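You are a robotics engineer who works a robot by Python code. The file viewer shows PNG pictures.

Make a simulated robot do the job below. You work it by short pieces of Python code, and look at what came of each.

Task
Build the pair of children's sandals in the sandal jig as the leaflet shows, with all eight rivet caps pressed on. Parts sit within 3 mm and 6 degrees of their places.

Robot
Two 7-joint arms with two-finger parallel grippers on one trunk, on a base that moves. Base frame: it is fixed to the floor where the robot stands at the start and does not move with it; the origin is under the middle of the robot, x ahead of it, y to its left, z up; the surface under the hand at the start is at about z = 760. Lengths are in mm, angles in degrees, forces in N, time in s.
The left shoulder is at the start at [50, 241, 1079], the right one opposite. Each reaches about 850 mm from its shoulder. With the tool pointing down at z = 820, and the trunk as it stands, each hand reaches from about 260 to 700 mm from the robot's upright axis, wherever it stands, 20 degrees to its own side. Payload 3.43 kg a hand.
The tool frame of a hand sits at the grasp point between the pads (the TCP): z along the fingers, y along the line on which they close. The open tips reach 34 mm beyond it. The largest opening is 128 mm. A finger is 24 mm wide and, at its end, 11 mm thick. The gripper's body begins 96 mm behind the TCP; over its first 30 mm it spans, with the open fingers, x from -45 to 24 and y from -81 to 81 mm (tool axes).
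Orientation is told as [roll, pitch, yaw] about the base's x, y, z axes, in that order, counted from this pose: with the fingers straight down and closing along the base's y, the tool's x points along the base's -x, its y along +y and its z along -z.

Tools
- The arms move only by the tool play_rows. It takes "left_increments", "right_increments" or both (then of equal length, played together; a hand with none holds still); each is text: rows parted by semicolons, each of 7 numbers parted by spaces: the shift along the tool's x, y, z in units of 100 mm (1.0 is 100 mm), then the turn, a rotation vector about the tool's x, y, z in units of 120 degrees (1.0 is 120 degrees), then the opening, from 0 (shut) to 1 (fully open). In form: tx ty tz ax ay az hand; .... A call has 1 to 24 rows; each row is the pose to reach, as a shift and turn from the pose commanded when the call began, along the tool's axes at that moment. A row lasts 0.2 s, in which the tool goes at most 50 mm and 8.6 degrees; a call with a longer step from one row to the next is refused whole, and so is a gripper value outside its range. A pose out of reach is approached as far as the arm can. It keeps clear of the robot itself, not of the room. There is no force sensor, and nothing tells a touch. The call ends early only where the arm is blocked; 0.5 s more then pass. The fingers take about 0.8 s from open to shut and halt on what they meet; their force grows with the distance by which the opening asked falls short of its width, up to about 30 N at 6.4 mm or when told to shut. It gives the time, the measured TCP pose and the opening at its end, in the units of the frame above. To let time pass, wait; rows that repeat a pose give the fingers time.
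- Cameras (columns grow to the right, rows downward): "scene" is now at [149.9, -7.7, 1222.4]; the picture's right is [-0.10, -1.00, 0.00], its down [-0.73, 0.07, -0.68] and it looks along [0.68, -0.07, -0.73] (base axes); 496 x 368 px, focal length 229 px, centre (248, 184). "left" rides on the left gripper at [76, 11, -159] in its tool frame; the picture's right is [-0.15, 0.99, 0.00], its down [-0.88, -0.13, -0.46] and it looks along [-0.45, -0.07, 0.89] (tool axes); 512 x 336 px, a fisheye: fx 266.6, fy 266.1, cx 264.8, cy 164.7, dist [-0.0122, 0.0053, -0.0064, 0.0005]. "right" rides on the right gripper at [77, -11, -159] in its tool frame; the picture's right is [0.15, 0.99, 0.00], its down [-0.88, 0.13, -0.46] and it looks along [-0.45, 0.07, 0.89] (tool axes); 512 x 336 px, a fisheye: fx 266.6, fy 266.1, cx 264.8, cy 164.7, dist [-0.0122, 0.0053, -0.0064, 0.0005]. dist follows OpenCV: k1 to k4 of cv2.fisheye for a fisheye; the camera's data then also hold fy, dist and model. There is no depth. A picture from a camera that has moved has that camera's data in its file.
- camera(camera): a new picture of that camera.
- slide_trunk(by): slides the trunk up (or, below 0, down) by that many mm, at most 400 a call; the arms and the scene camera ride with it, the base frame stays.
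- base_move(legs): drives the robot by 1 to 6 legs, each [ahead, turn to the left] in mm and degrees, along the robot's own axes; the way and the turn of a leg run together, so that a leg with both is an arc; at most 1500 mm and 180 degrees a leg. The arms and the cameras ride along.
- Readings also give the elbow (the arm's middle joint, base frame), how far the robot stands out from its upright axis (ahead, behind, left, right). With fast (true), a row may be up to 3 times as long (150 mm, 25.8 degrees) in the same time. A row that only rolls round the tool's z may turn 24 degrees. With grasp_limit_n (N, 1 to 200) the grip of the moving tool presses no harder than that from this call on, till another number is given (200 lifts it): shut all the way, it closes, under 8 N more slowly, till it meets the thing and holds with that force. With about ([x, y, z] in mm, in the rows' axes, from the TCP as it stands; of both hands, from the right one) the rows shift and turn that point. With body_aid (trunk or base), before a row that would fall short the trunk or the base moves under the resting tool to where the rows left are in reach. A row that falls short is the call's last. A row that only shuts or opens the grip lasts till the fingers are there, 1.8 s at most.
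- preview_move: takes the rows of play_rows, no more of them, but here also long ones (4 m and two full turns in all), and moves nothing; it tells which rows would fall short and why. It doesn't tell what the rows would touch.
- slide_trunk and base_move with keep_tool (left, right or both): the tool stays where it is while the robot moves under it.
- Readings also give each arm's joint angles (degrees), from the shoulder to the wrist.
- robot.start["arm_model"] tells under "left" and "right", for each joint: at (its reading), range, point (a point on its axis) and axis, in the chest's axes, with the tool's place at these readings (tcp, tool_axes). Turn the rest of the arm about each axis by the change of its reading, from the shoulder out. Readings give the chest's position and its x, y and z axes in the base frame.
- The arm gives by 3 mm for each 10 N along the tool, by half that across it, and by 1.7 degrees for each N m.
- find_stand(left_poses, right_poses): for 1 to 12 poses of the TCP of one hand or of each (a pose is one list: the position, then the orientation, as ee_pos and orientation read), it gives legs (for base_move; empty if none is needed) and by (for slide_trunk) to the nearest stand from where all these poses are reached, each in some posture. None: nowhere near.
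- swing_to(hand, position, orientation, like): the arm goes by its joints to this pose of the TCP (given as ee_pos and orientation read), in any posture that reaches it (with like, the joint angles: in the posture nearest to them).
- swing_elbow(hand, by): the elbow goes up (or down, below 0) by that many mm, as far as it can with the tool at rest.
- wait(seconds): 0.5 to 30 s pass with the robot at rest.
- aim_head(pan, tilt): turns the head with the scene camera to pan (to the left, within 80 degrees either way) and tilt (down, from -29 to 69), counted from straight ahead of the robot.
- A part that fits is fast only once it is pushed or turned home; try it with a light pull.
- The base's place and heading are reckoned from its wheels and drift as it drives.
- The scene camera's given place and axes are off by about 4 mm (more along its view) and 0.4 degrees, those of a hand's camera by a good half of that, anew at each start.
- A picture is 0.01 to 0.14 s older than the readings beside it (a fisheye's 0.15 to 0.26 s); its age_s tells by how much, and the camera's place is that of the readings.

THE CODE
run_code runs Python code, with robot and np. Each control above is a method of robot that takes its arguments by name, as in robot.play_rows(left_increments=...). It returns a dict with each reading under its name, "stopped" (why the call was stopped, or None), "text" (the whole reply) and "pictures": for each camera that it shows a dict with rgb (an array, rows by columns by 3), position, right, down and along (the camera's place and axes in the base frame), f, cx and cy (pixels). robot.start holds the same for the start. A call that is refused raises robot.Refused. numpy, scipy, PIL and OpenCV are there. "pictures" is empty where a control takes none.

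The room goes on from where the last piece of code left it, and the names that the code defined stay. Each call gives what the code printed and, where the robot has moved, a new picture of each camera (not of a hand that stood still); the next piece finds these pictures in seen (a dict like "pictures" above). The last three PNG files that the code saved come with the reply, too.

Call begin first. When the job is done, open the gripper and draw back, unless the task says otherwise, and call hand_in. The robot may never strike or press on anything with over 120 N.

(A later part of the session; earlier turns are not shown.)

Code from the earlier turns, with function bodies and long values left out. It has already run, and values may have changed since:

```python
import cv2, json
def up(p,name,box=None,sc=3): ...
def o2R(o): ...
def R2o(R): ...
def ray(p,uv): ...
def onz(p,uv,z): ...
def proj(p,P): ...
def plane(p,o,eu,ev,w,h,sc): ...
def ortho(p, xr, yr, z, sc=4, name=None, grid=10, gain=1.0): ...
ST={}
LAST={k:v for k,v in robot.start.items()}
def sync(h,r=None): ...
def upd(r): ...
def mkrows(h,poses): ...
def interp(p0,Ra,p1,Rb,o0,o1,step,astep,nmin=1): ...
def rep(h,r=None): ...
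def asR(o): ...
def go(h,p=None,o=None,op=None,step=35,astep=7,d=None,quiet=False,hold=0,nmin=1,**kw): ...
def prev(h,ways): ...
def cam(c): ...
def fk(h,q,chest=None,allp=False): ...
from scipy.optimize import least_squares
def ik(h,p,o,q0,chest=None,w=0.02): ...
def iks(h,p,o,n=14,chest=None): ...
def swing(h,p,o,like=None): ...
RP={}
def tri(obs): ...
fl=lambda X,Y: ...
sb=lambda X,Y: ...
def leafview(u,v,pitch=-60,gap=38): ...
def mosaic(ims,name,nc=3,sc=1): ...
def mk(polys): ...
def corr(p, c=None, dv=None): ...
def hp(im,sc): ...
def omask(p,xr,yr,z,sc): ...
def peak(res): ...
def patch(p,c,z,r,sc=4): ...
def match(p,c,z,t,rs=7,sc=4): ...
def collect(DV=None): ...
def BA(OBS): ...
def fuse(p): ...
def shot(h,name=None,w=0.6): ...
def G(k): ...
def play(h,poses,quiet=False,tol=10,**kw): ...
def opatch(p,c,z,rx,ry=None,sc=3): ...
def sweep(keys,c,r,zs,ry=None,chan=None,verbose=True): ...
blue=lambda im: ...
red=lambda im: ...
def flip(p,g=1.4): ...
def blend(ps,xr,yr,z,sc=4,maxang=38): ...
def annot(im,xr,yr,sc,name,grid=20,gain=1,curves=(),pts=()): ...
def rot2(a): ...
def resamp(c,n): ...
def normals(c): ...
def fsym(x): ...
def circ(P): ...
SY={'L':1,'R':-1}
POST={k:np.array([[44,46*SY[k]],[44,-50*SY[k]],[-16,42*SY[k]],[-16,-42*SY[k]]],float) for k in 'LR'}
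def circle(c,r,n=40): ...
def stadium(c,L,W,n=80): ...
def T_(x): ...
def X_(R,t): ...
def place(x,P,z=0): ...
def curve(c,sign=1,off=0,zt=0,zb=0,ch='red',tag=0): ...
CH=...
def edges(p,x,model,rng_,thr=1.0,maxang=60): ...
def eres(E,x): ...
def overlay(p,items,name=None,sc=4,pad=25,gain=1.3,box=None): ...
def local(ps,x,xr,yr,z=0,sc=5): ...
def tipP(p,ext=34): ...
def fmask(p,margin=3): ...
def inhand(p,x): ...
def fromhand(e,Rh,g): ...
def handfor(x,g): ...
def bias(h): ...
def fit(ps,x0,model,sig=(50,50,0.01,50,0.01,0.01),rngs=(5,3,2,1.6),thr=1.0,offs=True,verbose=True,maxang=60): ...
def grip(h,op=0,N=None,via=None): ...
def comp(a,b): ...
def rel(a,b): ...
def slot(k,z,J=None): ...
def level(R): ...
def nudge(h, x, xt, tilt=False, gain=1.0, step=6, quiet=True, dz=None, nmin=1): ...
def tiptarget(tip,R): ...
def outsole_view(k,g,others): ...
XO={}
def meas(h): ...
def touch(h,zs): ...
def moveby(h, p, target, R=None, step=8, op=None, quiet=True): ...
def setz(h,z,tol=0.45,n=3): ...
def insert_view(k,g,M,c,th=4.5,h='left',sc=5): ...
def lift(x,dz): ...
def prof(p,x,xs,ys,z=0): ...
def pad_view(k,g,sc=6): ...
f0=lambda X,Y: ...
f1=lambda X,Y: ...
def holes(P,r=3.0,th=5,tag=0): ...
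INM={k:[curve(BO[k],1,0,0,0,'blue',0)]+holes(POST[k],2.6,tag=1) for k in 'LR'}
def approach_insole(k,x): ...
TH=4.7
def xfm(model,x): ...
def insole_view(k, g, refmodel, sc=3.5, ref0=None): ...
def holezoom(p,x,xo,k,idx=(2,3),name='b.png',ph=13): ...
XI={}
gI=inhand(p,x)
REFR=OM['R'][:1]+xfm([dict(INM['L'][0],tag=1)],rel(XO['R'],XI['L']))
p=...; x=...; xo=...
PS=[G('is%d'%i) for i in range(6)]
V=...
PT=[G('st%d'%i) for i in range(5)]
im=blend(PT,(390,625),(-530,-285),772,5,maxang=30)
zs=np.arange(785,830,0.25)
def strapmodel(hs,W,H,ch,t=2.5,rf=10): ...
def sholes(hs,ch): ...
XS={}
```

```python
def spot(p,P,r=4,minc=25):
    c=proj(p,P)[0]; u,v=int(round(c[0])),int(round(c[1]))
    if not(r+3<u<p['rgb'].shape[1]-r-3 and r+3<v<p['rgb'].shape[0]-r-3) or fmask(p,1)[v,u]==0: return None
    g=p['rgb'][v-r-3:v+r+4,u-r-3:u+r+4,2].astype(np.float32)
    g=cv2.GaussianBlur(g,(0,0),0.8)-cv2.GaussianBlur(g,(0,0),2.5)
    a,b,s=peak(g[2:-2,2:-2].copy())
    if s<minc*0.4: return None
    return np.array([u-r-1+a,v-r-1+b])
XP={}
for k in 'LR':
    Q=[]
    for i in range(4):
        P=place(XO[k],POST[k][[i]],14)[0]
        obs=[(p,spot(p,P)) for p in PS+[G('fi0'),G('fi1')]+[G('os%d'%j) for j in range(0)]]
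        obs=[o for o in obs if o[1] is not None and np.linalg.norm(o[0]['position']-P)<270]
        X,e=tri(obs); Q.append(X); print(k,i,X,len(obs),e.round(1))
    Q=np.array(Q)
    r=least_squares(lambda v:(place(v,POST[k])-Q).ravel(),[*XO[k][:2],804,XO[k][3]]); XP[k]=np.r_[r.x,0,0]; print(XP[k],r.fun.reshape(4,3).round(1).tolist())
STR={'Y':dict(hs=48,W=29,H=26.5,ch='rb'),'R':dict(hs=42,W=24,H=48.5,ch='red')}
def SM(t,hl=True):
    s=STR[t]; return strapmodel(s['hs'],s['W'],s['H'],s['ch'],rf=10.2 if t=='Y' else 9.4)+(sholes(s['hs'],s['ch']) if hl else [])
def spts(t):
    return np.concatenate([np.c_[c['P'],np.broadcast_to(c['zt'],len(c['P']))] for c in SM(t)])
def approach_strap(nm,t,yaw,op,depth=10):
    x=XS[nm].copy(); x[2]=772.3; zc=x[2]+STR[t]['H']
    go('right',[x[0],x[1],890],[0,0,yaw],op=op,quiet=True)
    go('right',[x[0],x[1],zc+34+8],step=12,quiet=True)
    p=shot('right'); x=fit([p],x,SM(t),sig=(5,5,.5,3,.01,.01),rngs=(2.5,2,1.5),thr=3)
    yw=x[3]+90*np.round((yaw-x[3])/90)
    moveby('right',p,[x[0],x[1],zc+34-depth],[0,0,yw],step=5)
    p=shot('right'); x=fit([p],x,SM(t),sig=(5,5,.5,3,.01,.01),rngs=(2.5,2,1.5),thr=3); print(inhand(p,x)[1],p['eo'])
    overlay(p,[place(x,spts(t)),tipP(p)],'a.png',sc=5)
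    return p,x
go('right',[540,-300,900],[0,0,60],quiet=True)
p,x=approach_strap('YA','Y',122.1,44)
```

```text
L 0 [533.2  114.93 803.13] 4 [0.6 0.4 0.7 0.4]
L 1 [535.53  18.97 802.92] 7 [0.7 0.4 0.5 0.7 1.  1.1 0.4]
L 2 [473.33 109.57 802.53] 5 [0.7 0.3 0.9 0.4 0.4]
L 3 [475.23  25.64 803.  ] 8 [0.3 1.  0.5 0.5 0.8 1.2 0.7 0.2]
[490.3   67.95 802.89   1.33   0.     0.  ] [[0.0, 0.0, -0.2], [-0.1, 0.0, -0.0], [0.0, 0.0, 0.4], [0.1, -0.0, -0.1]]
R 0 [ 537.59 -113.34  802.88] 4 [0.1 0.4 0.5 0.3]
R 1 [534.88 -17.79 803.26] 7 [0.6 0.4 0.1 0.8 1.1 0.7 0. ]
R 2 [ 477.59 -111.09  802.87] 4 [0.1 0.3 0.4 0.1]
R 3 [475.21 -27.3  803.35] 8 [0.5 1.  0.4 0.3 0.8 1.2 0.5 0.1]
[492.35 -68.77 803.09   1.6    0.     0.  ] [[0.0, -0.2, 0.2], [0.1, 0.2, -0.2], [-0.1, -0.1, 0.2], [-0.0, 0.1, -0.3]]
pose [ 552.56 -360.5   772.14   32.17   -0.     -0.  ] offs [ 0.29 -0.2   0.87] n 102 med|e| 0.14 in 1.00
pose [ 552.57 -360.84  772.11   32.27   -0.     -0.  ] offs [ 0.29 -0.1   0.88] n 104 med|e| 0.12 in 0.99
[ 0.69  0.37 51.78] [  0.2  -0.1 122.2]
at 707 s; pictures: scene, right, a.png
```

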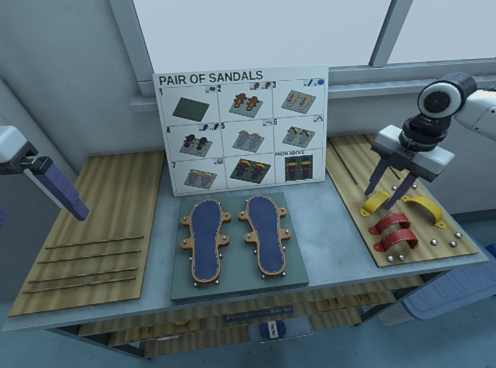

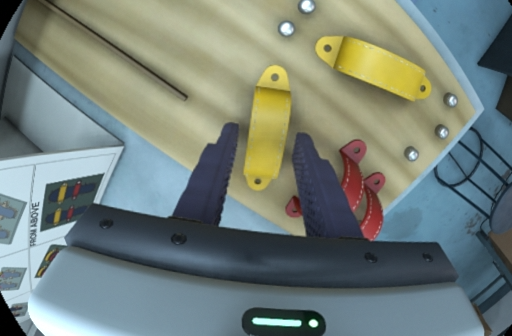

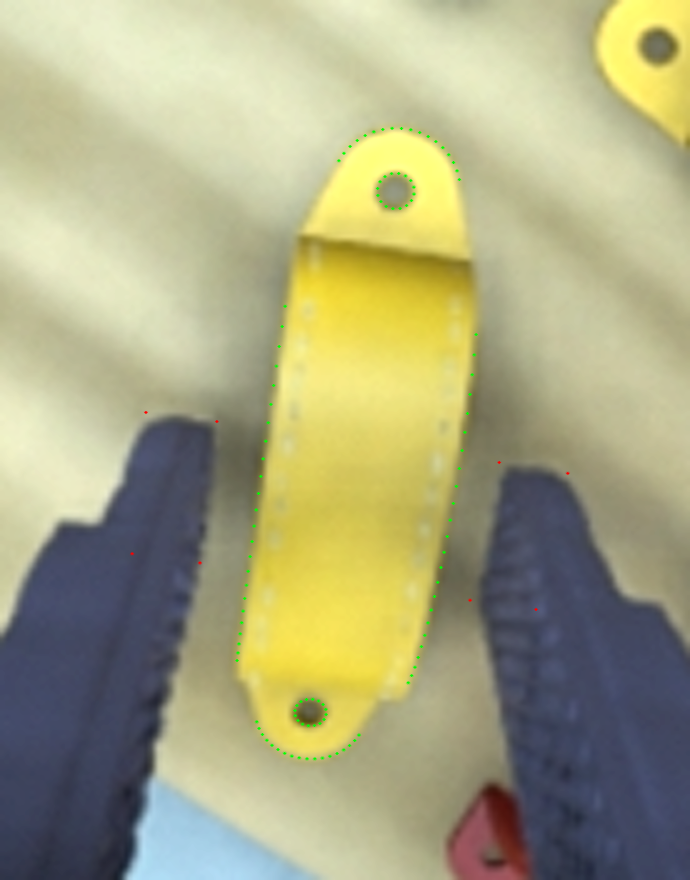

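```python
def pick_strap(t,x,N=12):
    grip('right',0,N)
    p=shot('right'); x=fit([p],x,SM(t),sig=(5,5,.5,3,1,1),rngs=(2.5,2,1.5),thr=3); g0=inhand(p,x); print('closed',g0[1])
    go('right',d=[0,0,12],step=4,quiet=True)
    go('right',d=[0,0,52],step=14,quiet=True)
    p=shot('right'); x=fit([p],fromhand(p['ee'],o2R(p['eo']),g0),SM(t),sig=(3,3,.5,2,1,2),rngs=(2.5,2,1.5),thr=3); g=inhand(p,x); print('lifted',g[1],LAST['right_opening'])
    overlay(p,[place(x,spts(t)),tipP(p)],'c.png',sc=4)
    assert abs(LAST['right_opening']-STR[t]['W'])<4
    return g
ZI=794.3  # insole top
for k in 'LR': XP[k][2]=803.0
def strap_target(k,t,xp,flipit=False):
    c=[44,-2*SY[k]] if t=='Y' else [-16,0]
    return comp(xp,[c[0],c[1],ZI+2.5-803.0,180 if flipit else 0])
def postfit(p,k,occl_idx=()):
    # register the sandal from the insole's blue face and visible post tips of both sandals
    M=[INM[k][0]]; k2='L' if k=='R' else 'R'
    M=M+xfm([INM[k2][0]],rel(XP[k],XP[k2]))
    xi=fit([p],lift(XP[k],ZI-803+0.3),M,sig=(5,5,.4,.5,.01,.01),rngs=(3,2,1.5),thr=3,verbose=False,maxang=45)
    return lift(xi,803-ZI-0.3)
def tipreg(p,k,skip=()):
    D=[];Wt=[]
    for kk in 'LR':
        for i in range(4):
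            if (kk,i) in skip: continue
            P=place(XP[kk],POST[kk][[i]])[0]; s=spot(p,P,3)
            if s is None: continue
            if 'occl' in p and fmask(p,1)[int(s[1]),int(s[0])]==0: continue
            d=(onz(p,s,P[2])-P)[:2]; D.append(d); Wt.append(1/(60+np.linalg.norm(P[:2]-p['position'][:2]))**2)
    return np.array(D),np.array(Wt)
def strap_view(k,t,g,skip=(),sc=4):
    p=shot('right'); x=fit([p],fromhand(p['ee'],o2R(p['eo']),g),SM(t,False),sig=(.7,.7,.2,.5,.3,.7),rngs=(2,1.5),thr=3,verbose=False)
    s=STR[t]; ol=np.array([[-s['W']/2,-s['hs']-11],[-s['W']/2,s['hs']+11],[s['W']/2,s['hs']+11],[s['W']/2,-s['hs']-11]])
    q=dict(p,occl=[place(x,ol),place(x,ol*[1,.6],s['H'])])
    D,Wt=tipreg(q,k,skip); xb=postfit(q,k)
    dm=(D*Wt[:,None]).sum(0)/Wt.sum() if len(D) else np.zeros(2)
    xp=XP[k].copy(); xp[:2]+=dm
    fl_=abs((x[3]-xp[3]+180)%360-180)>90
    tg=strap_target(k,t,xp,fl_)
    print('vs tips',rel(tg,x),'vs blue',rel(strap_target(k,t,xb,fl_),x)[:4],'vs stored',rel(strap_target(k,t,XP[k],fl_),x)[:2],'ntips',len(D),'sd',D.std(0) if len(D) else 0,'inhand',inhand(p,x)[1],'dz %.1f'%(p['ee'][2]-ST['right']['p'][2]))
    idx=(0,1) if t=='Y' else (2,3)
    overlay(p,[place(x,spts(t)),np.concatenate([place(XP[kk]+np.r_[dm,0,0,0,0],POST[kk]) for kk in 'LR'])],'a.png',sc=3)
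    ims=[]
    for sg in (-1,1):
        c=proj(p,place(x,[[0,sg*s['hs']]]))[0]; b=(int(c[0])-18,int(c[1])-18,int(c[0])+19,int(c[1])+19)
        ims.append(overlay(p,[place(x,circle([0,sg*s['hs']],2.9,24))]+[place(xp,circle(POST[k][i],1.5,12)) for i in idx],sc=14,box=b,gain=1.1))
    mosaic(ims,'b.png',nc=2)
    return p,x,tg
gY=pick_strap('Y',x)
tp,tR=handfor(lift(strap_target('L','Y',XP['L']),30),gY); print(R2o(tR))
go('right',[tp[0],tp[1],890],level(tR),quiet=True)
go('right',tp,step=10,quiet=True)
p,x,tg=strap_view('L','Y',gY)
nudge('right',x,lift(tg,13),tilt=True)
p,x,tg=strap_view('L','Y',gY)
```

```text
right opening 27.6
pose [ 552.36 -360.92  772.15   32.3    -0.09   -0.29] offs [ 0.4  -0.05  0.84] n 67 med|e| 0.10 in 1.00
closed [ 0.63  0.63 51.74]
pose [ 553.69 -360.41  835.54   32.14   -0.31   -0.49] offs [ 0.06 -0.24  0.56] n 78 med|e| 0.14 in 1.00
lifted [ 0.17  0.04 51.79] 27.6
[ 0.69 -0.31 91.39]
vs tips [ 1.7  -1.97 28.7   0.36 -0.43 -0.49] vs blue [ 1.12 -1.71 28.92  0.42] vs stored [ 1.15 -3.27] ntips 3 sd [0.11 0.04] inhand [ 1.85  0.26 51.81] dz -1.3
vs tips [ 0.28 -0.16 14.72 -0.16  0.09  0.15] vs blue [-0.37  0.05 14.11 -0.07] vs stored [-0.76 -0.49] ntips 3 sd [0.29 0.16] inhand [ 0.89  0.44 51.79] dz 0.4
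at 718 s; pictures: scene, right, c.png, a.png, b.png
```

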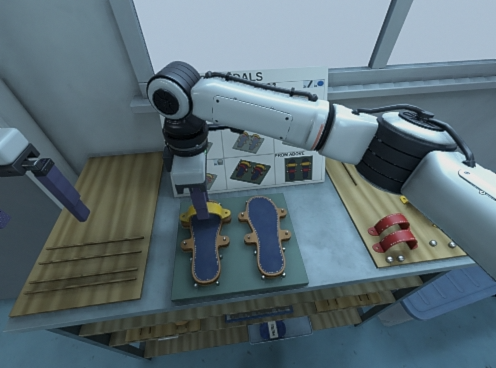

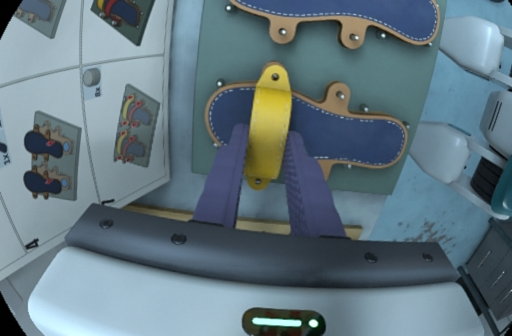

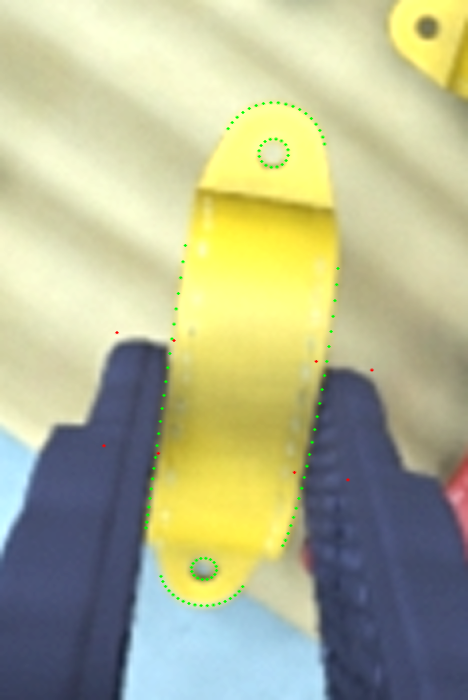

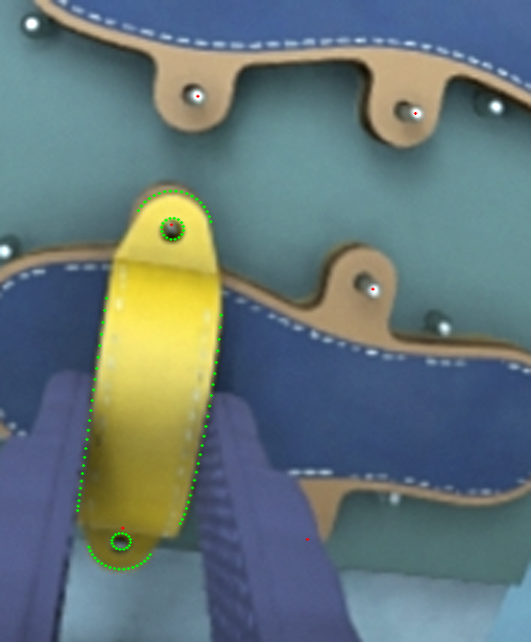

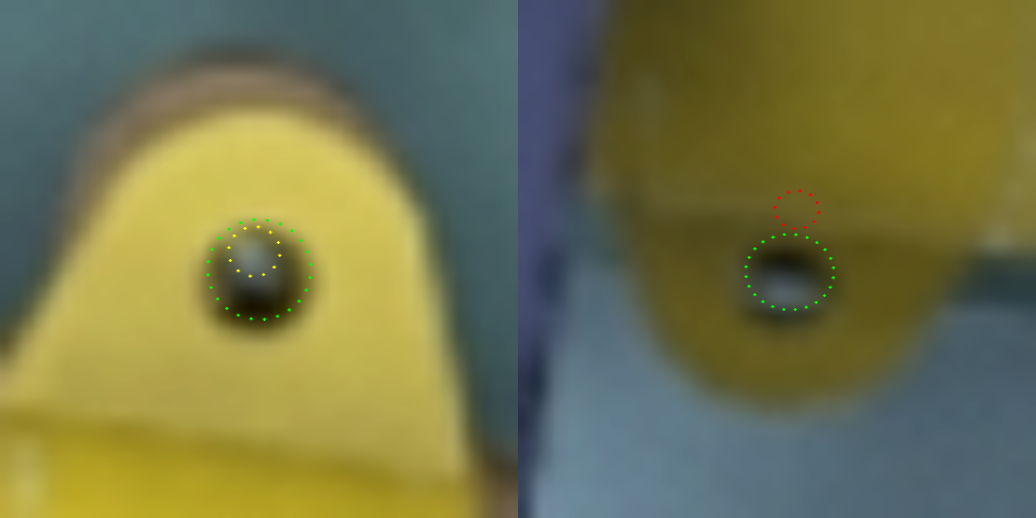

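```python
def strap_view(k,t,g,skip=(),sc=4):
    p=shot('right'); M=SM(t); M=M[:2]+M[4:]*3
    x=fit([p],fromhand(p['ee'],o2R(p['eo']),g),M,sig=(1,1,.2,.5,.3,.5),rngs=(2,1.5),thr=3,verbose=False)
    s=STR[t]; ol=np.array([[-s['W']/2,-s['hs']-11],[-s['W']/2,s['hs']+11],[s['W']/2,s['hs']+11],[s['W']/2,-s['hs']-11]])
    q=dict(p,occl=[place(x,ol),place(x,ol*[1,.6],s['H'])]+[o for o in OCC])
    D,Wt=tipreg(q,k,skip); xb=postfit(q,k)
    dm=(D*Wt[:,None]).sum(0)/Wt.sum() if len(D) else np.zeros(2)
    xp=XP[k].copy(); xp[:2]+=dm
    fl_=abs((x[3]-xp[3]+180)%360-180)>90
    tg=strap_target(k,t,xp,fl_)
    print('vs tips',rel(tg,x),'vs blue',rel(strap_target(k,t,xb,fl_),x)[:4],'vs stored',rel(strap_target(k,t,XP[k],fl_),x)[:2],'ntips',len(D),'sd',D.std(0) if len(D) else 0,'inhand',inhand(p,x)[1],'dz %.1f'%(p['ee'][2]-ST['right']['p'][2]))
    idx=(0,1) if t=='Y' else (2,3)
    overlay(p,[place(x,spts(t)),np.concatenate([place(XP[kk]+np.r_[dm,0,0,0,0],POST[kk]) for kk in 'LR'])],'a.png',sc=3)
    ims=[]
    for sg in (-1,1):
        c=proj(p,place(x,[[0,sg*s['hs']]]))[0]; b=(int(c[0])-18,int(c[1])-18,int(c[0])+19,int(c[1])+19)
        ims.append(overlay(p,[place(x,circle([0,sg*s['hs']],2.9,24))]+[place(xp,circle(POST[k][i],1.5,12)) for i in idx],sc=14,box=b,gain=1.1))
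    mosaic(ims,'b.png',nc=2)
    return p,x,tg
OCC=[]
p,x,tg=strap_view('L','Y',gY)
nudge('right',x,lift(tg,11),gain=0.7,step=3)
p,x,tg=strap_view('L','Y',gY)
```

```text
vs tips [ 0.43  1.06 14.88 -0.13  0.23 -0.01] vs blue [-0.23  1.24 14.24 -0.05] vs stored [-0.61  0.68] ntips 3 sd [0.28 0.13] inhand [-0.28  0.35 51.74] dz 0.5
vs tips [ 0.33 -0.3   9.25 -0.62 -0.13 -0.12] vs blue [-0.51 -0.02  9.79 -0.49] vs stored [ 0.53 -0.13] ntips 3 sd [0.07 0.08] inhand [ 0.17 -0.5  51.85] dz -1.1
at 720 s; pictures: scene, right, a.png, b.png
```

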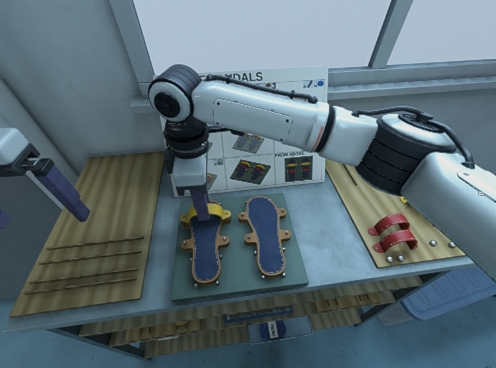

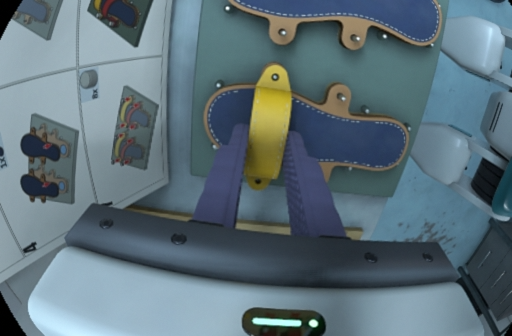

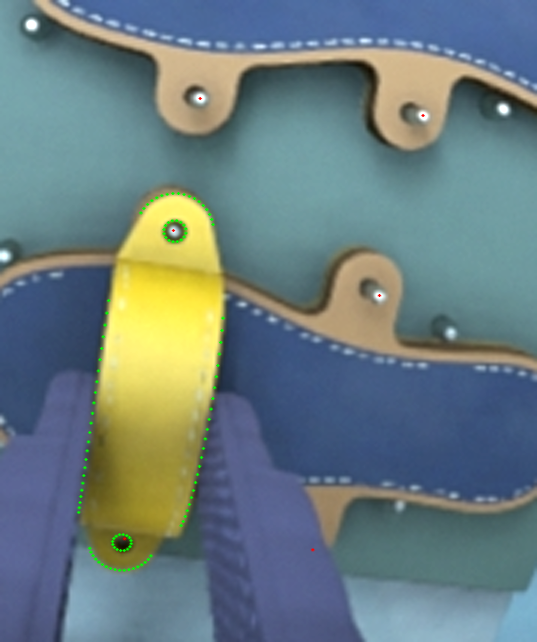

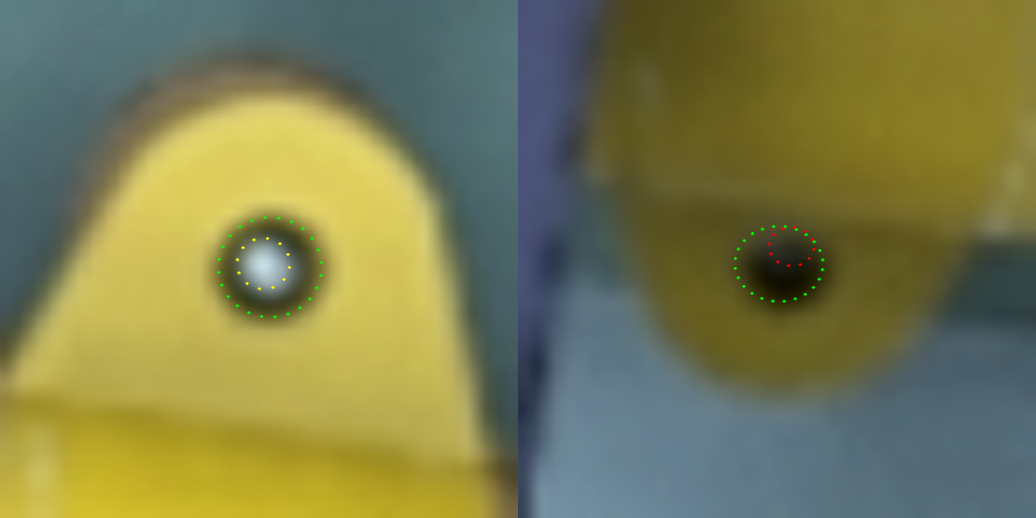

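```python
tg2=tg.copy(); tg2[:2]=(tg[:2]+x[:2])/2
nudge('right',x,tg2,dz=0.5)
p,x,tg=strap_view('L','Y',gY)
go('right',d=[0,0,-5.5],step=1.5,quiet=True)
p,x,tg=strap_view('L','Y',gY)
```

```text
vs tips [ 0.3  -0.27 10.   -0.1  -0.28 -0.05] vs blue [-0.5   0.05  9.97  0.05] vs stored [ 0.45 -0.11] ntips 3 sd [0.15 0.11] inhand [ 0.44 -0.28 51.9 ] dz -0.8
vs tips [-0.34  0.44  3.92  0.09  0.38  0.15] vs blue [-1.02  0.68  4.64  0.18] vs stored [-0.44  0.78] ntips 3 sd [0.06 0.11] inhand [-0.44  0.01 51.69] dz -1.6
at 723 s; pictures: scene, right, a.png, b.png
```

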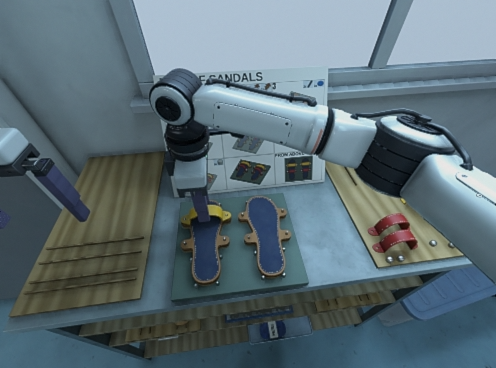

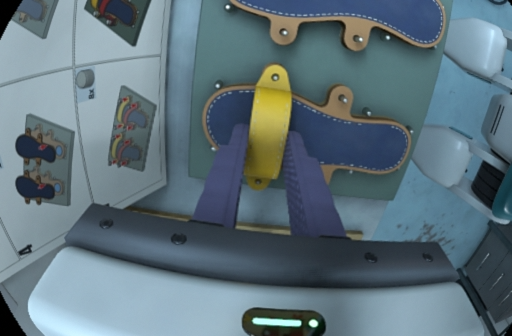

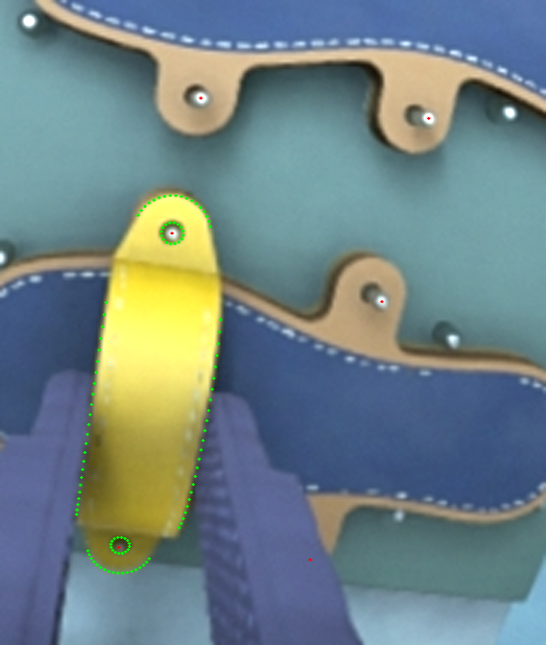

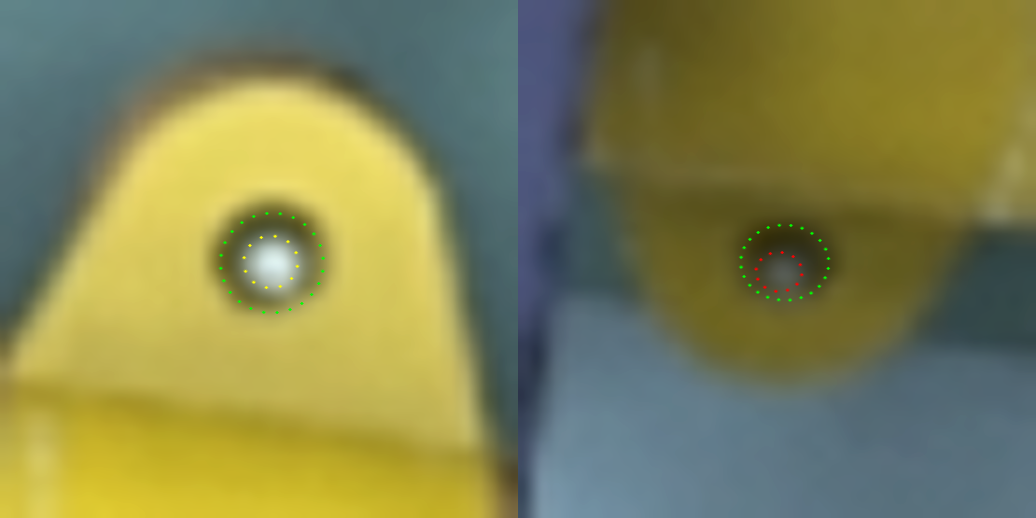

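```python
def finish_strap(k,t,g,x,tg,op):
    h=rel(tg,x)[2]
    go('right',d=[0,0,-(h+0.8)],step=1.5,quiet=True)
    p,x,tg=strap_view(k,t,g)
    grip('right',op)
    go('right',d=[0,0,35],step=8,quiet=True)
    p=shot('right'); x2=fit([p],tg,SM(t),sig=(3,3,1,2,1,2),rngs=(2.5,2,1.5),thr=3); print('released',rel(tg,x2))
    overlay(p,[place(x2,spts(t))],'c.png',sc=4,pad=50)
    s=STR[t]; ol=np.array([[-s['W']/2,-s['hs']-11],[-s['W']/2,s['hs']+11],[s['W']/2,s['hs']+11],[s['W']/2,-s['hs']-11]])
    OCC.append(place(tg,ol*[1,.8])); OCC.append(place(tg,ol*[1,.55],s['H']))
    go('right',[*ST['right']['p'][:2],900],quiet=True)
finish_strap('L','Y',gY,x,tg,44)
p,x=approach_strap('YB','Y',25.3,44)
```

```text
vs tips [-0.31  0.72  0.2   0.16  0.14  0.39] vs blue [-0.95  0.98  0.3   0.28] vs stored [-0.93  0.88] ntips 3 sd [0.12 0.07] inhand [-0.74  0.54 51.77] dz -0.5
right opening 43.4
pose [533.31  66.65 796.79   1.77  -0.57  -0.07] offs [0.61 0.35 0.6 ] n 102 med|e| 0.12 in 0.96
released [-0.41 -0.46 -0.01  0.44 -0.57 -0.07]
pose [ 519.6  -468.2   772.33  -64.75    0.     -0.  ] offs [ 0.26 -0.18  1.09] n 103 med|e| 0.10 in 1.00
pose [ 520.07 -466.32  772.39  -64.73    0.     -0.  ] offs [ 0.34 -0.15  0.99] n 93 med|e| 0.08 in 1.00
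[ 0.54  0.96 51.29] [ 0.   0.1 25.2]
at 736 s; pictures: scene, right, b.png, c.png, a.png
```

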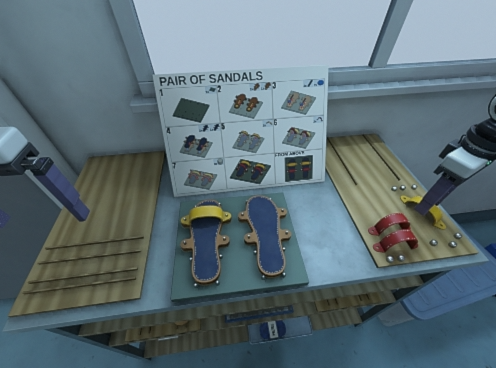

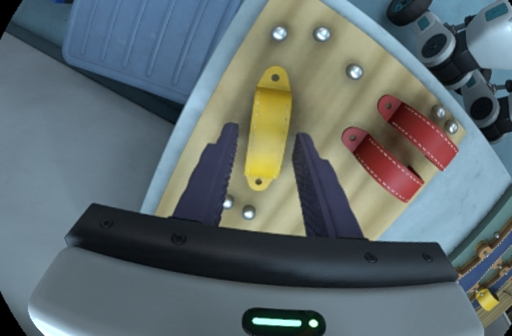

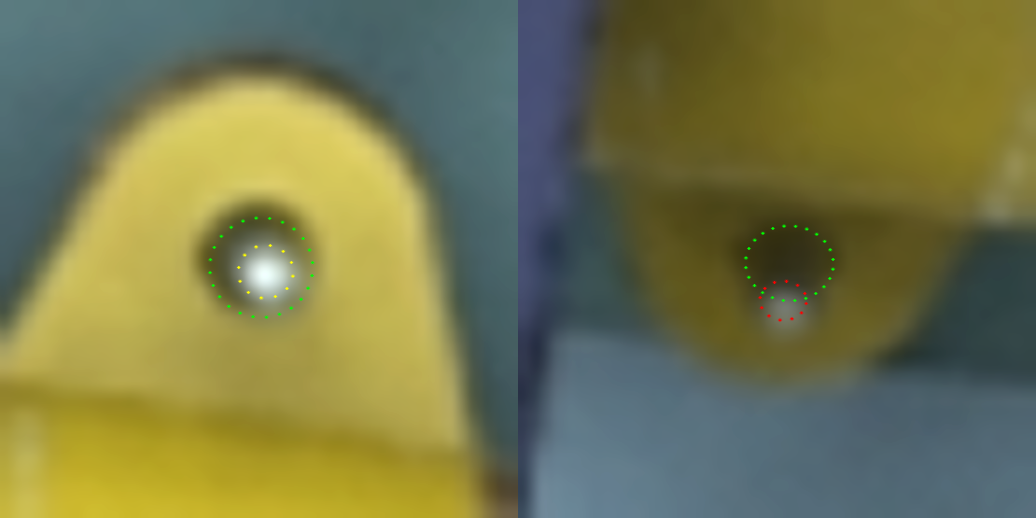

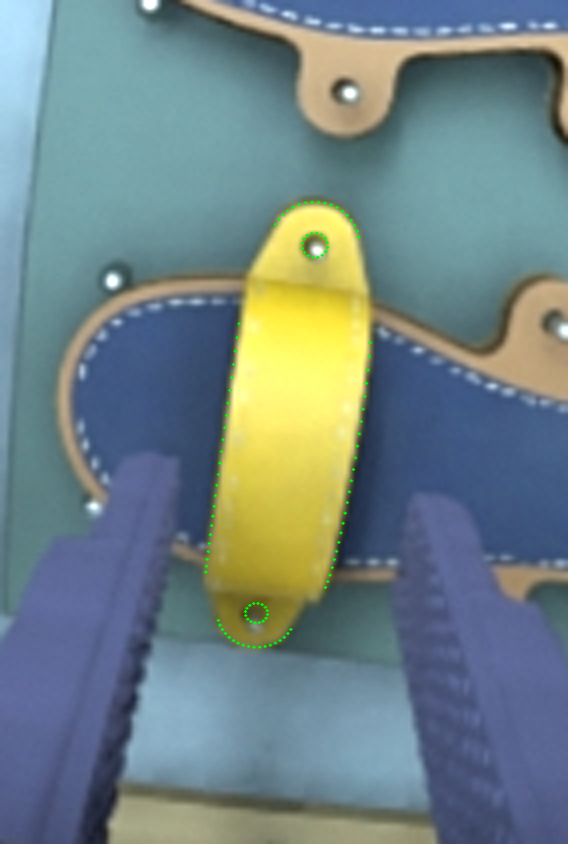

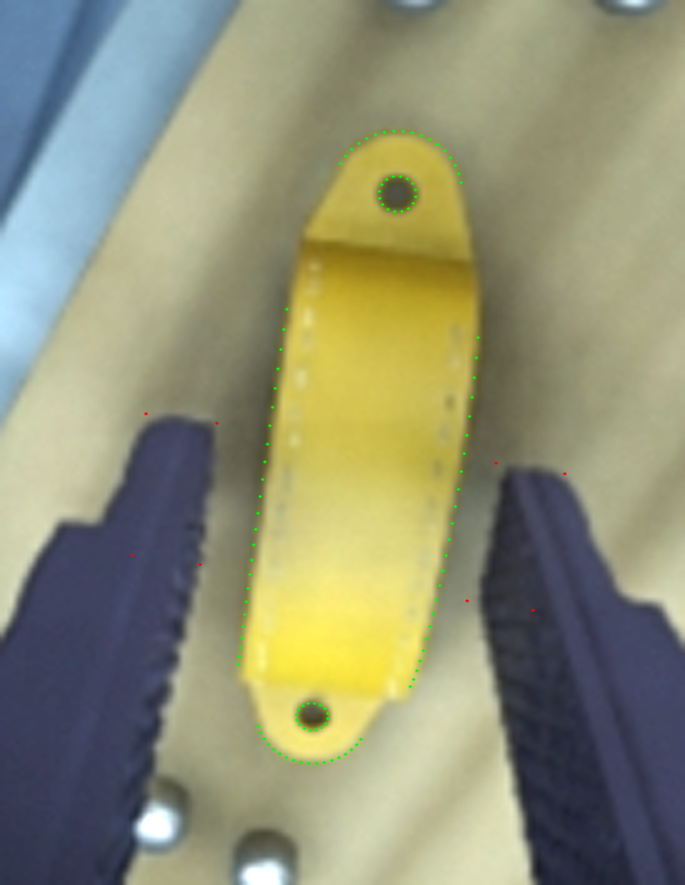

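```python
def bring_strap(k,t,g,zt=895):
    tg=strap_target(k,t,XP[k])
    tp,tR=handfor(lift(tg,30),g)
    if abs(R2o(tR)[2]-91)>45: tp,tR=handfor(lift(strap_target(k,t,XP[k],True),30),g)
    print(R2o(tR))
    go('right',[*ST['right']['p'][:2],zt],quiet=True)
    go('right',[tp[0],tp[1],zt],level(tR),quiet=True)
    go('right',tp,step=10,quiet=True)
    p,x,tg=strap_view(k,t,g)
    nudge('right',x,lift(tg,14),tilt=True)
    p,x,tg=strap_view(k,t,g)
    for i in range(3):
        d=rel(tg,x); err=max(np.hypot(d[0]+s*np.radians(d[3])*STR[t]['hs'],d[1]) for s in (1,-1))
        if err<0.65 and d[2]<12.5: break
        nudge('right',x,lift(tg,11.3),gain=0.75,step=3)
        p,x,tg=strap_view(k,t,g)
    return p,x,tg
gY=pick_strap('Y',x)
p,x,tg=bring_strap('R','Y',gY)
```

```text
right opening 27.6
pose [ 520.36 -466.77  772.39  -65.01    0.03   -0.58] offs [ 0.41 -0.14  1.05] n 66 med|e| 0.08 in 1.00
closed [ 0.48  0.43 51.39]
pose [ 520.35 -467.02  837.3   -64.95    0.05   -0.47] offs [-0.3  -0.43  0.29] n 69 med|e| 0.16 in 0.93
lifted [ 0.39  0.39 51.38] 27.6
[ 0.47  0.14 91.76]
vs tips [ 1.91 -0.24 29.51 -0.12 -0.17 -0.79] vs blue [ 1.16  0.37 29.14  0.1 ] vs stored [ 0.99 -0.4 ] ntips 1 sd [0. 0.] inhand [ 0.95  0.81 51.46] dz -0.4
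vs tips [ 0.75  0.31 13.87 -0.29  0.01  0.48] vs blue [-0.35  1.05 13.44 -0.03] vs stored [ 0.51 -0.04] ntips 1 sd [0. 0.] inhand [-0.05  0.12 51.39] dz -0.6
vs tips [-0.48 -0.7  11.    0.98  0.03  0.6 ] vs blue [-1.53  0.15 10.79  1.27] vs stored [-0.64 -0.54] ntips 1 sd [0. 0.] inhand [ 0.06  0.57 51.43] dz -0.9
vs tips [ 0.07  0.07 11.16 -0.23  0.06  0.34] vs blue [-1.01  0.87 10.96 -0.04] vs stored [-1.69 -0.07] ntips 1 sd [0. 0.] inhand [ 0.59  0.31 51.41] dz -1.0
at 750 s; pictures: scene, right, c.png, a.png, b.png
```

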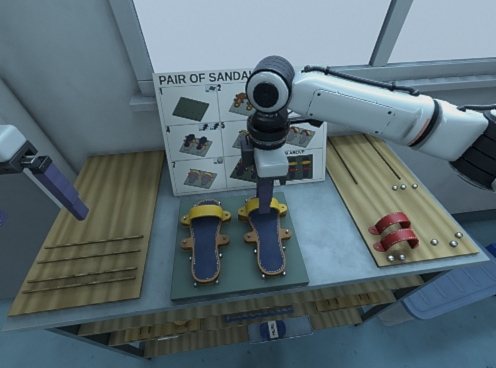

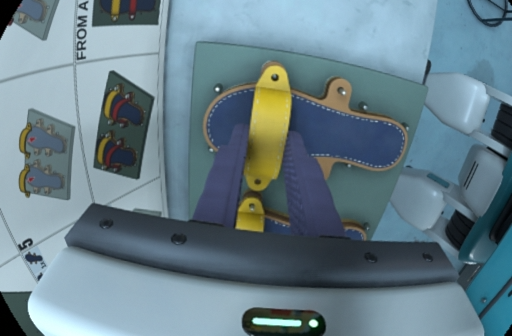

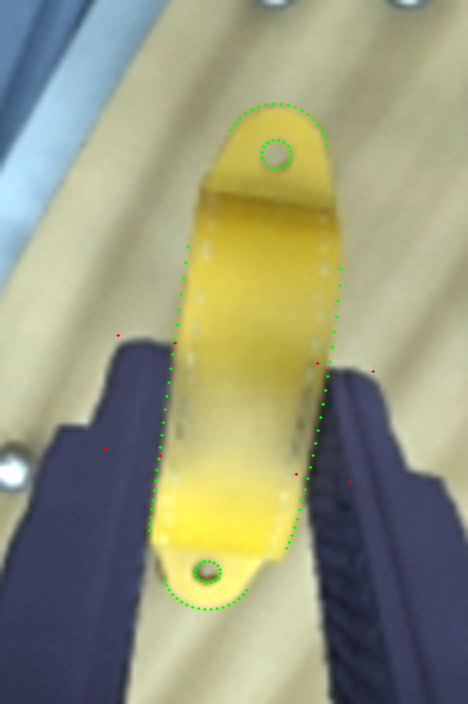

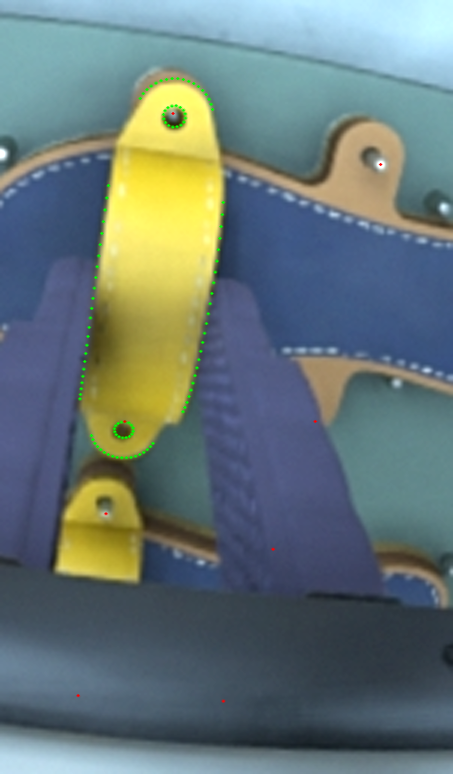

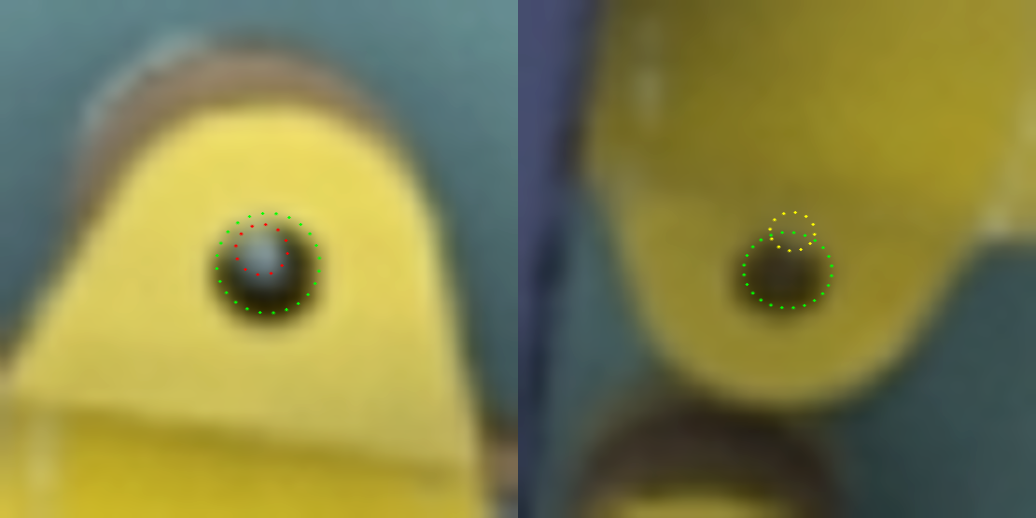

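```python
go('right',d=[0.2,-0.2,-7],step=1.5,quiet=True)
p,x,tg=strap_view('R','Y',gY)
```

```text
vs tips [-0.05  0.68  4.52 -0.38  0.26  0.35] vs blue [-0.87  1.22  4.34 -0.15] vs stored [-0.48  0.14] ntips 1 sd [0. 0.] inhand [-0.    0.24 51.35] dz -0.7
at 752 s; pictures: scene, right, a.png, b.png
```

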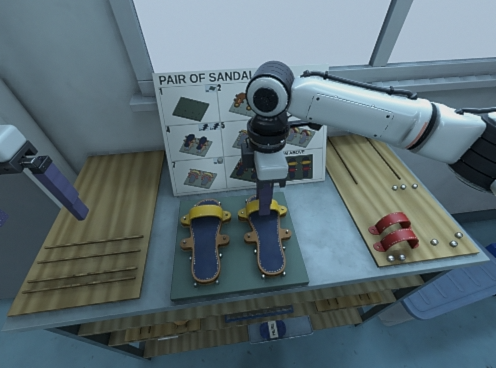

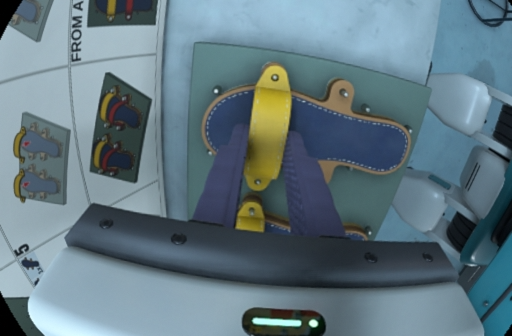

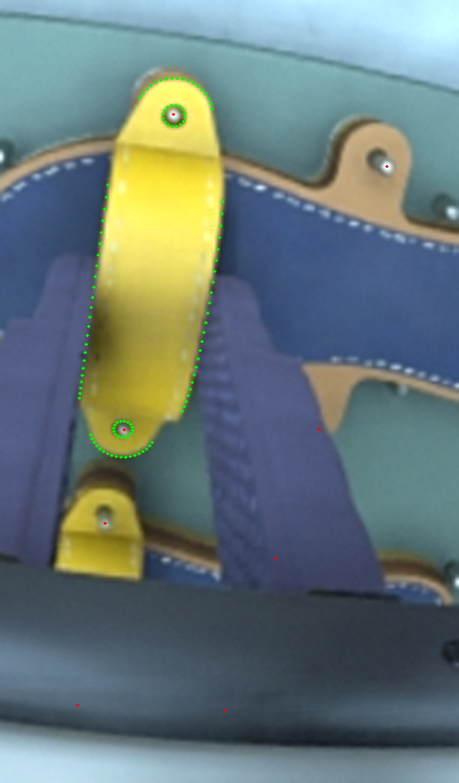

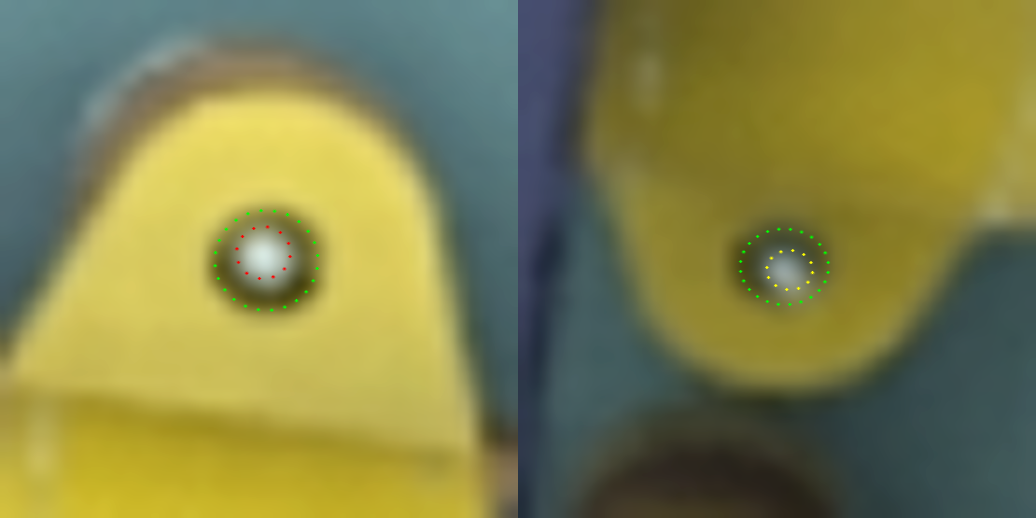

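```python
finish_strap('R','Y',gY,x,tg,44)
def hover_strap(nm,t,yaw,op):
    x=XS[nm].copy(); x[2]=772.3; zc=x[2]+STR[t]['H']
    go('right',[x[0],x[1],900],[0,0,yaw],op=op,quiet=True)
    go('right',[x[0],x[1],zc+34+10],step=12,quiet=True)
    for i in range(3):
        p=shot('right'); x=fit([p],x,SM(t),sig=(5,5,.5,3,.01,.01),rngs=(2.5,2,1.5),thr=3); g=inhand(p,x)[1]; print(g)
        yw=x[3]+90*np.round((yaw-x[3])/90)
        if abs(g[1]-0.4)<0.6 and i>0: break
        moveby('right',p,[x[0],x[1],zc+34+3]-o2R(p['eo'])[:,1]*0.4,[0,0,yw],step=5)
    overlay(p,[place(x,spts(t)),tipP(p)],'a.png',sc=5,pad=45)
    return p,x
p,x=hover_strap('R1','R',91.9,30)
```

```text
vs tips [-0.02  0.57  0.72 -0.46 -0.06  0.3 ] vs blue [-1.01  1.35  0.52 -0.34] vs stored [-0.26 -0.08] ntips 1 sd [0. 0.] inhand [ 0.19 -0.05 51.42] dz 0.9
right opening 43.4
pose [535.22 -66.   797.13   1.42  -0.22  -0.39] offs [0.54 0.47 0.79] n 110 med|e| 0.19 in 0.97
released [-0.83  0.22  0.33 -0.19 -0.22 -0.39]
pose [ 478.78 -361.06  772.2     1.88   -0.     -0.  ] offs [-0.3  -0.44  0.44] n 90 med|e| 0.14 in 0.93
[ 0.49  1.32 91.98]
pose [ 478.94 -359.86  772.09    1.99   -0.     -0.  ] offs [ 0.28 -0.14  0.55] n 73 med|e| 0.12 in 0.95
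[-0.35  0.19 86.25]
at 763 s; pictures: scene, right, b.png, c.png, a.png
```

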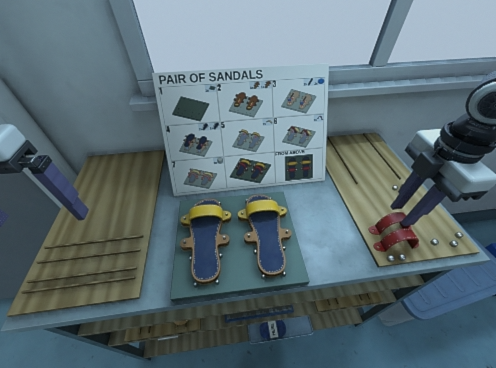

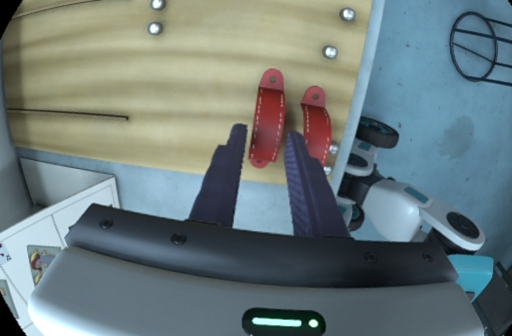

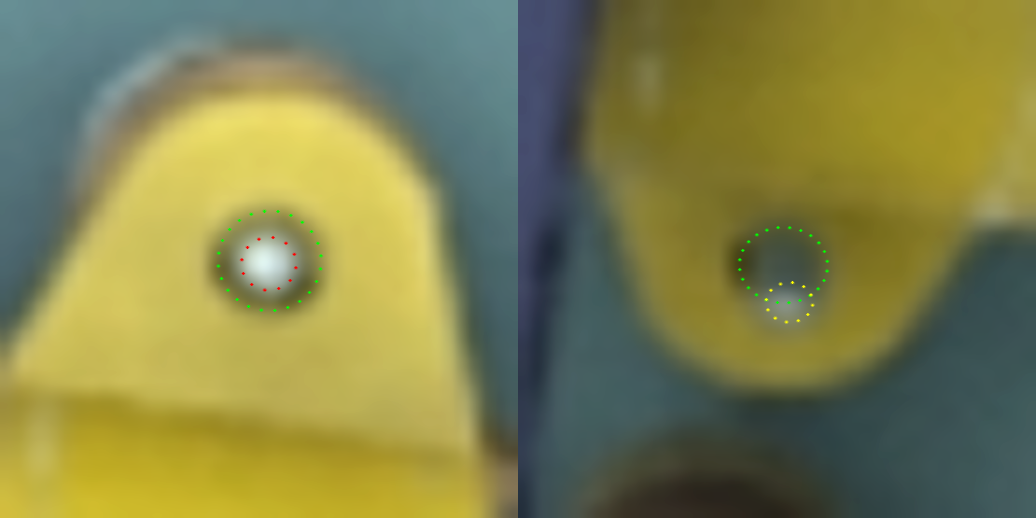

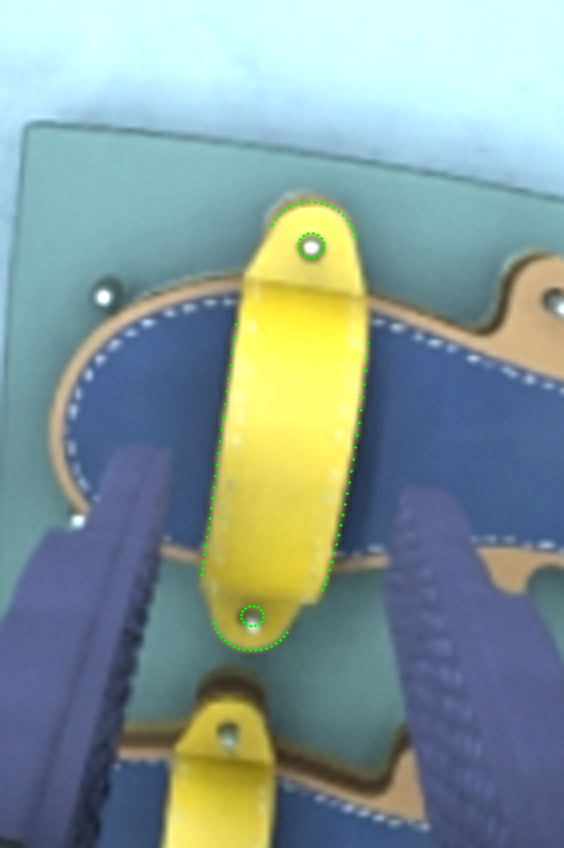

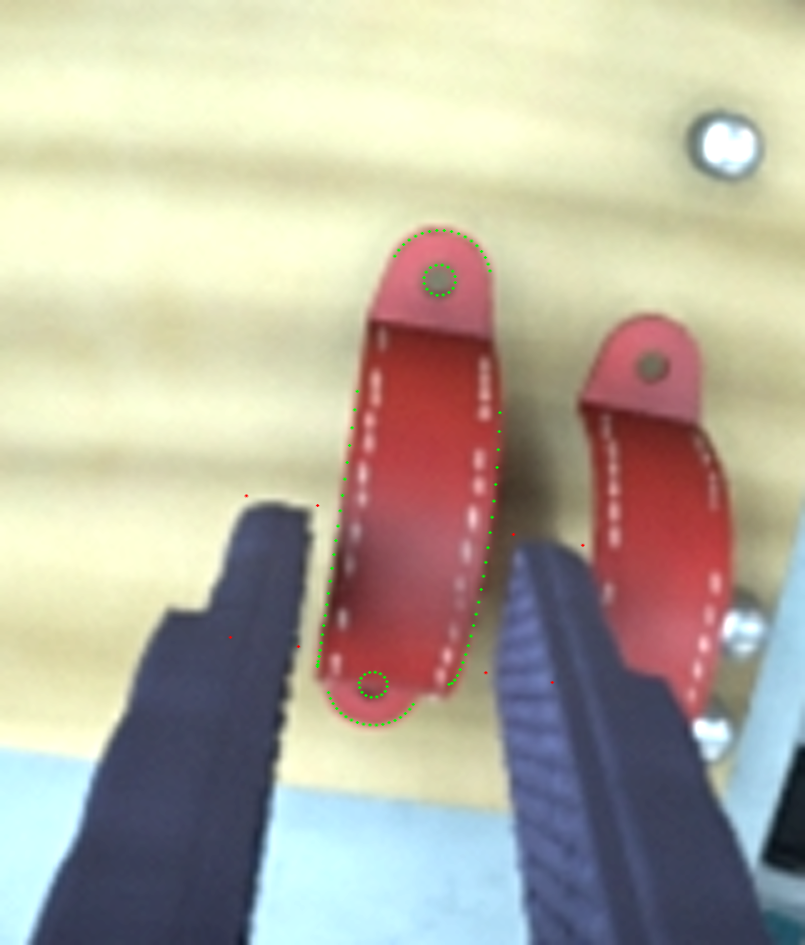

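```python
go('right',d=[0,0,-14],step=3,quiet=True)
p=shot('right'); x=fit([p],x,SM('R'),sig=(5,5,.5,3,.01,.01),rngs=(2.5,2,1.5),thr=3); print(inhand(p,x)[1],p['ee']-ST['right']['p'])
gRd=pick_strap('R',x)
OCCY=list(OCC); OCC=[o for o in OCCY[1::2]]
p,x,tg=bring_strap('L','R',gRd,zt=925)
```

```text
pose [ 479.4  -360.61  772.1     2.1    -0.     -0.  ] offs [ 0.21 -0.25  0.14] n 65 med|e| 0.11 in 0.94
[-1.01 -0.26 71.69] [ 0.97 -0.87 -0.64]
right opening 23.8
pose [ 479.41 -360.51  772.08    2.11   -0.19   -1.21] offs [ 0.07 -0.19  0.19] n 57 med|e| 0.06 in 1.00
closed [-1.12  0.04 71.8 ]
pose [ 479.87 -360.43  836.49    1.97   -0.43   -1.24] offs [-0.25 -0.26 -0.2 ] n 56 med|e| 0.05 in 1.00
lifted [-1.23 -0.53 71.84] 23.8
[ 1.34 -0.53 91.46]
vs tips [ 2.95 -1.24 30.02 -0.53 -0.47 -1.21] vs blue [ 2.47 -1.07 29.85 -0.41] vs stored [ 2.49 -1.43] ntips 4 sd [0.08 0.09] inhand [-0.53 -0.04 71.79] dz -0.0
vs tips [ 0.12 -0.36 13.78  0.59  0.04 -0.01] vs blue [-0.39 -0.24 13.44  0.74] vs stored [-0.88 -0.61] ntips 4 sd [0.08 0.13] inhand [-1.09  0.21 71.83] dz -0.2
vs tips [-0.15  0.68 10.83  0.22  0.14  0.03] vs blue [-0.74  0.9  11.09  0.33] vs stored [-0.01  0.03] ntips 3 sd [0.07 0.07] inhand [-1.31 -0.93 71.77] dz -0.7
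vs tips [ 0.14 -0.42 11.33 -0.28  0.01 -0.25] vs blue [-0.33 -0.29 10.98 -0.21] vs stored [ 0.37 -0.13] ntips 3 sd [0.09 0.1 ] inhand [-1.24 -0.78 71.82] dz -0.6
at 778 s; pictures: scene, right, c.png, a.png, b.png
```

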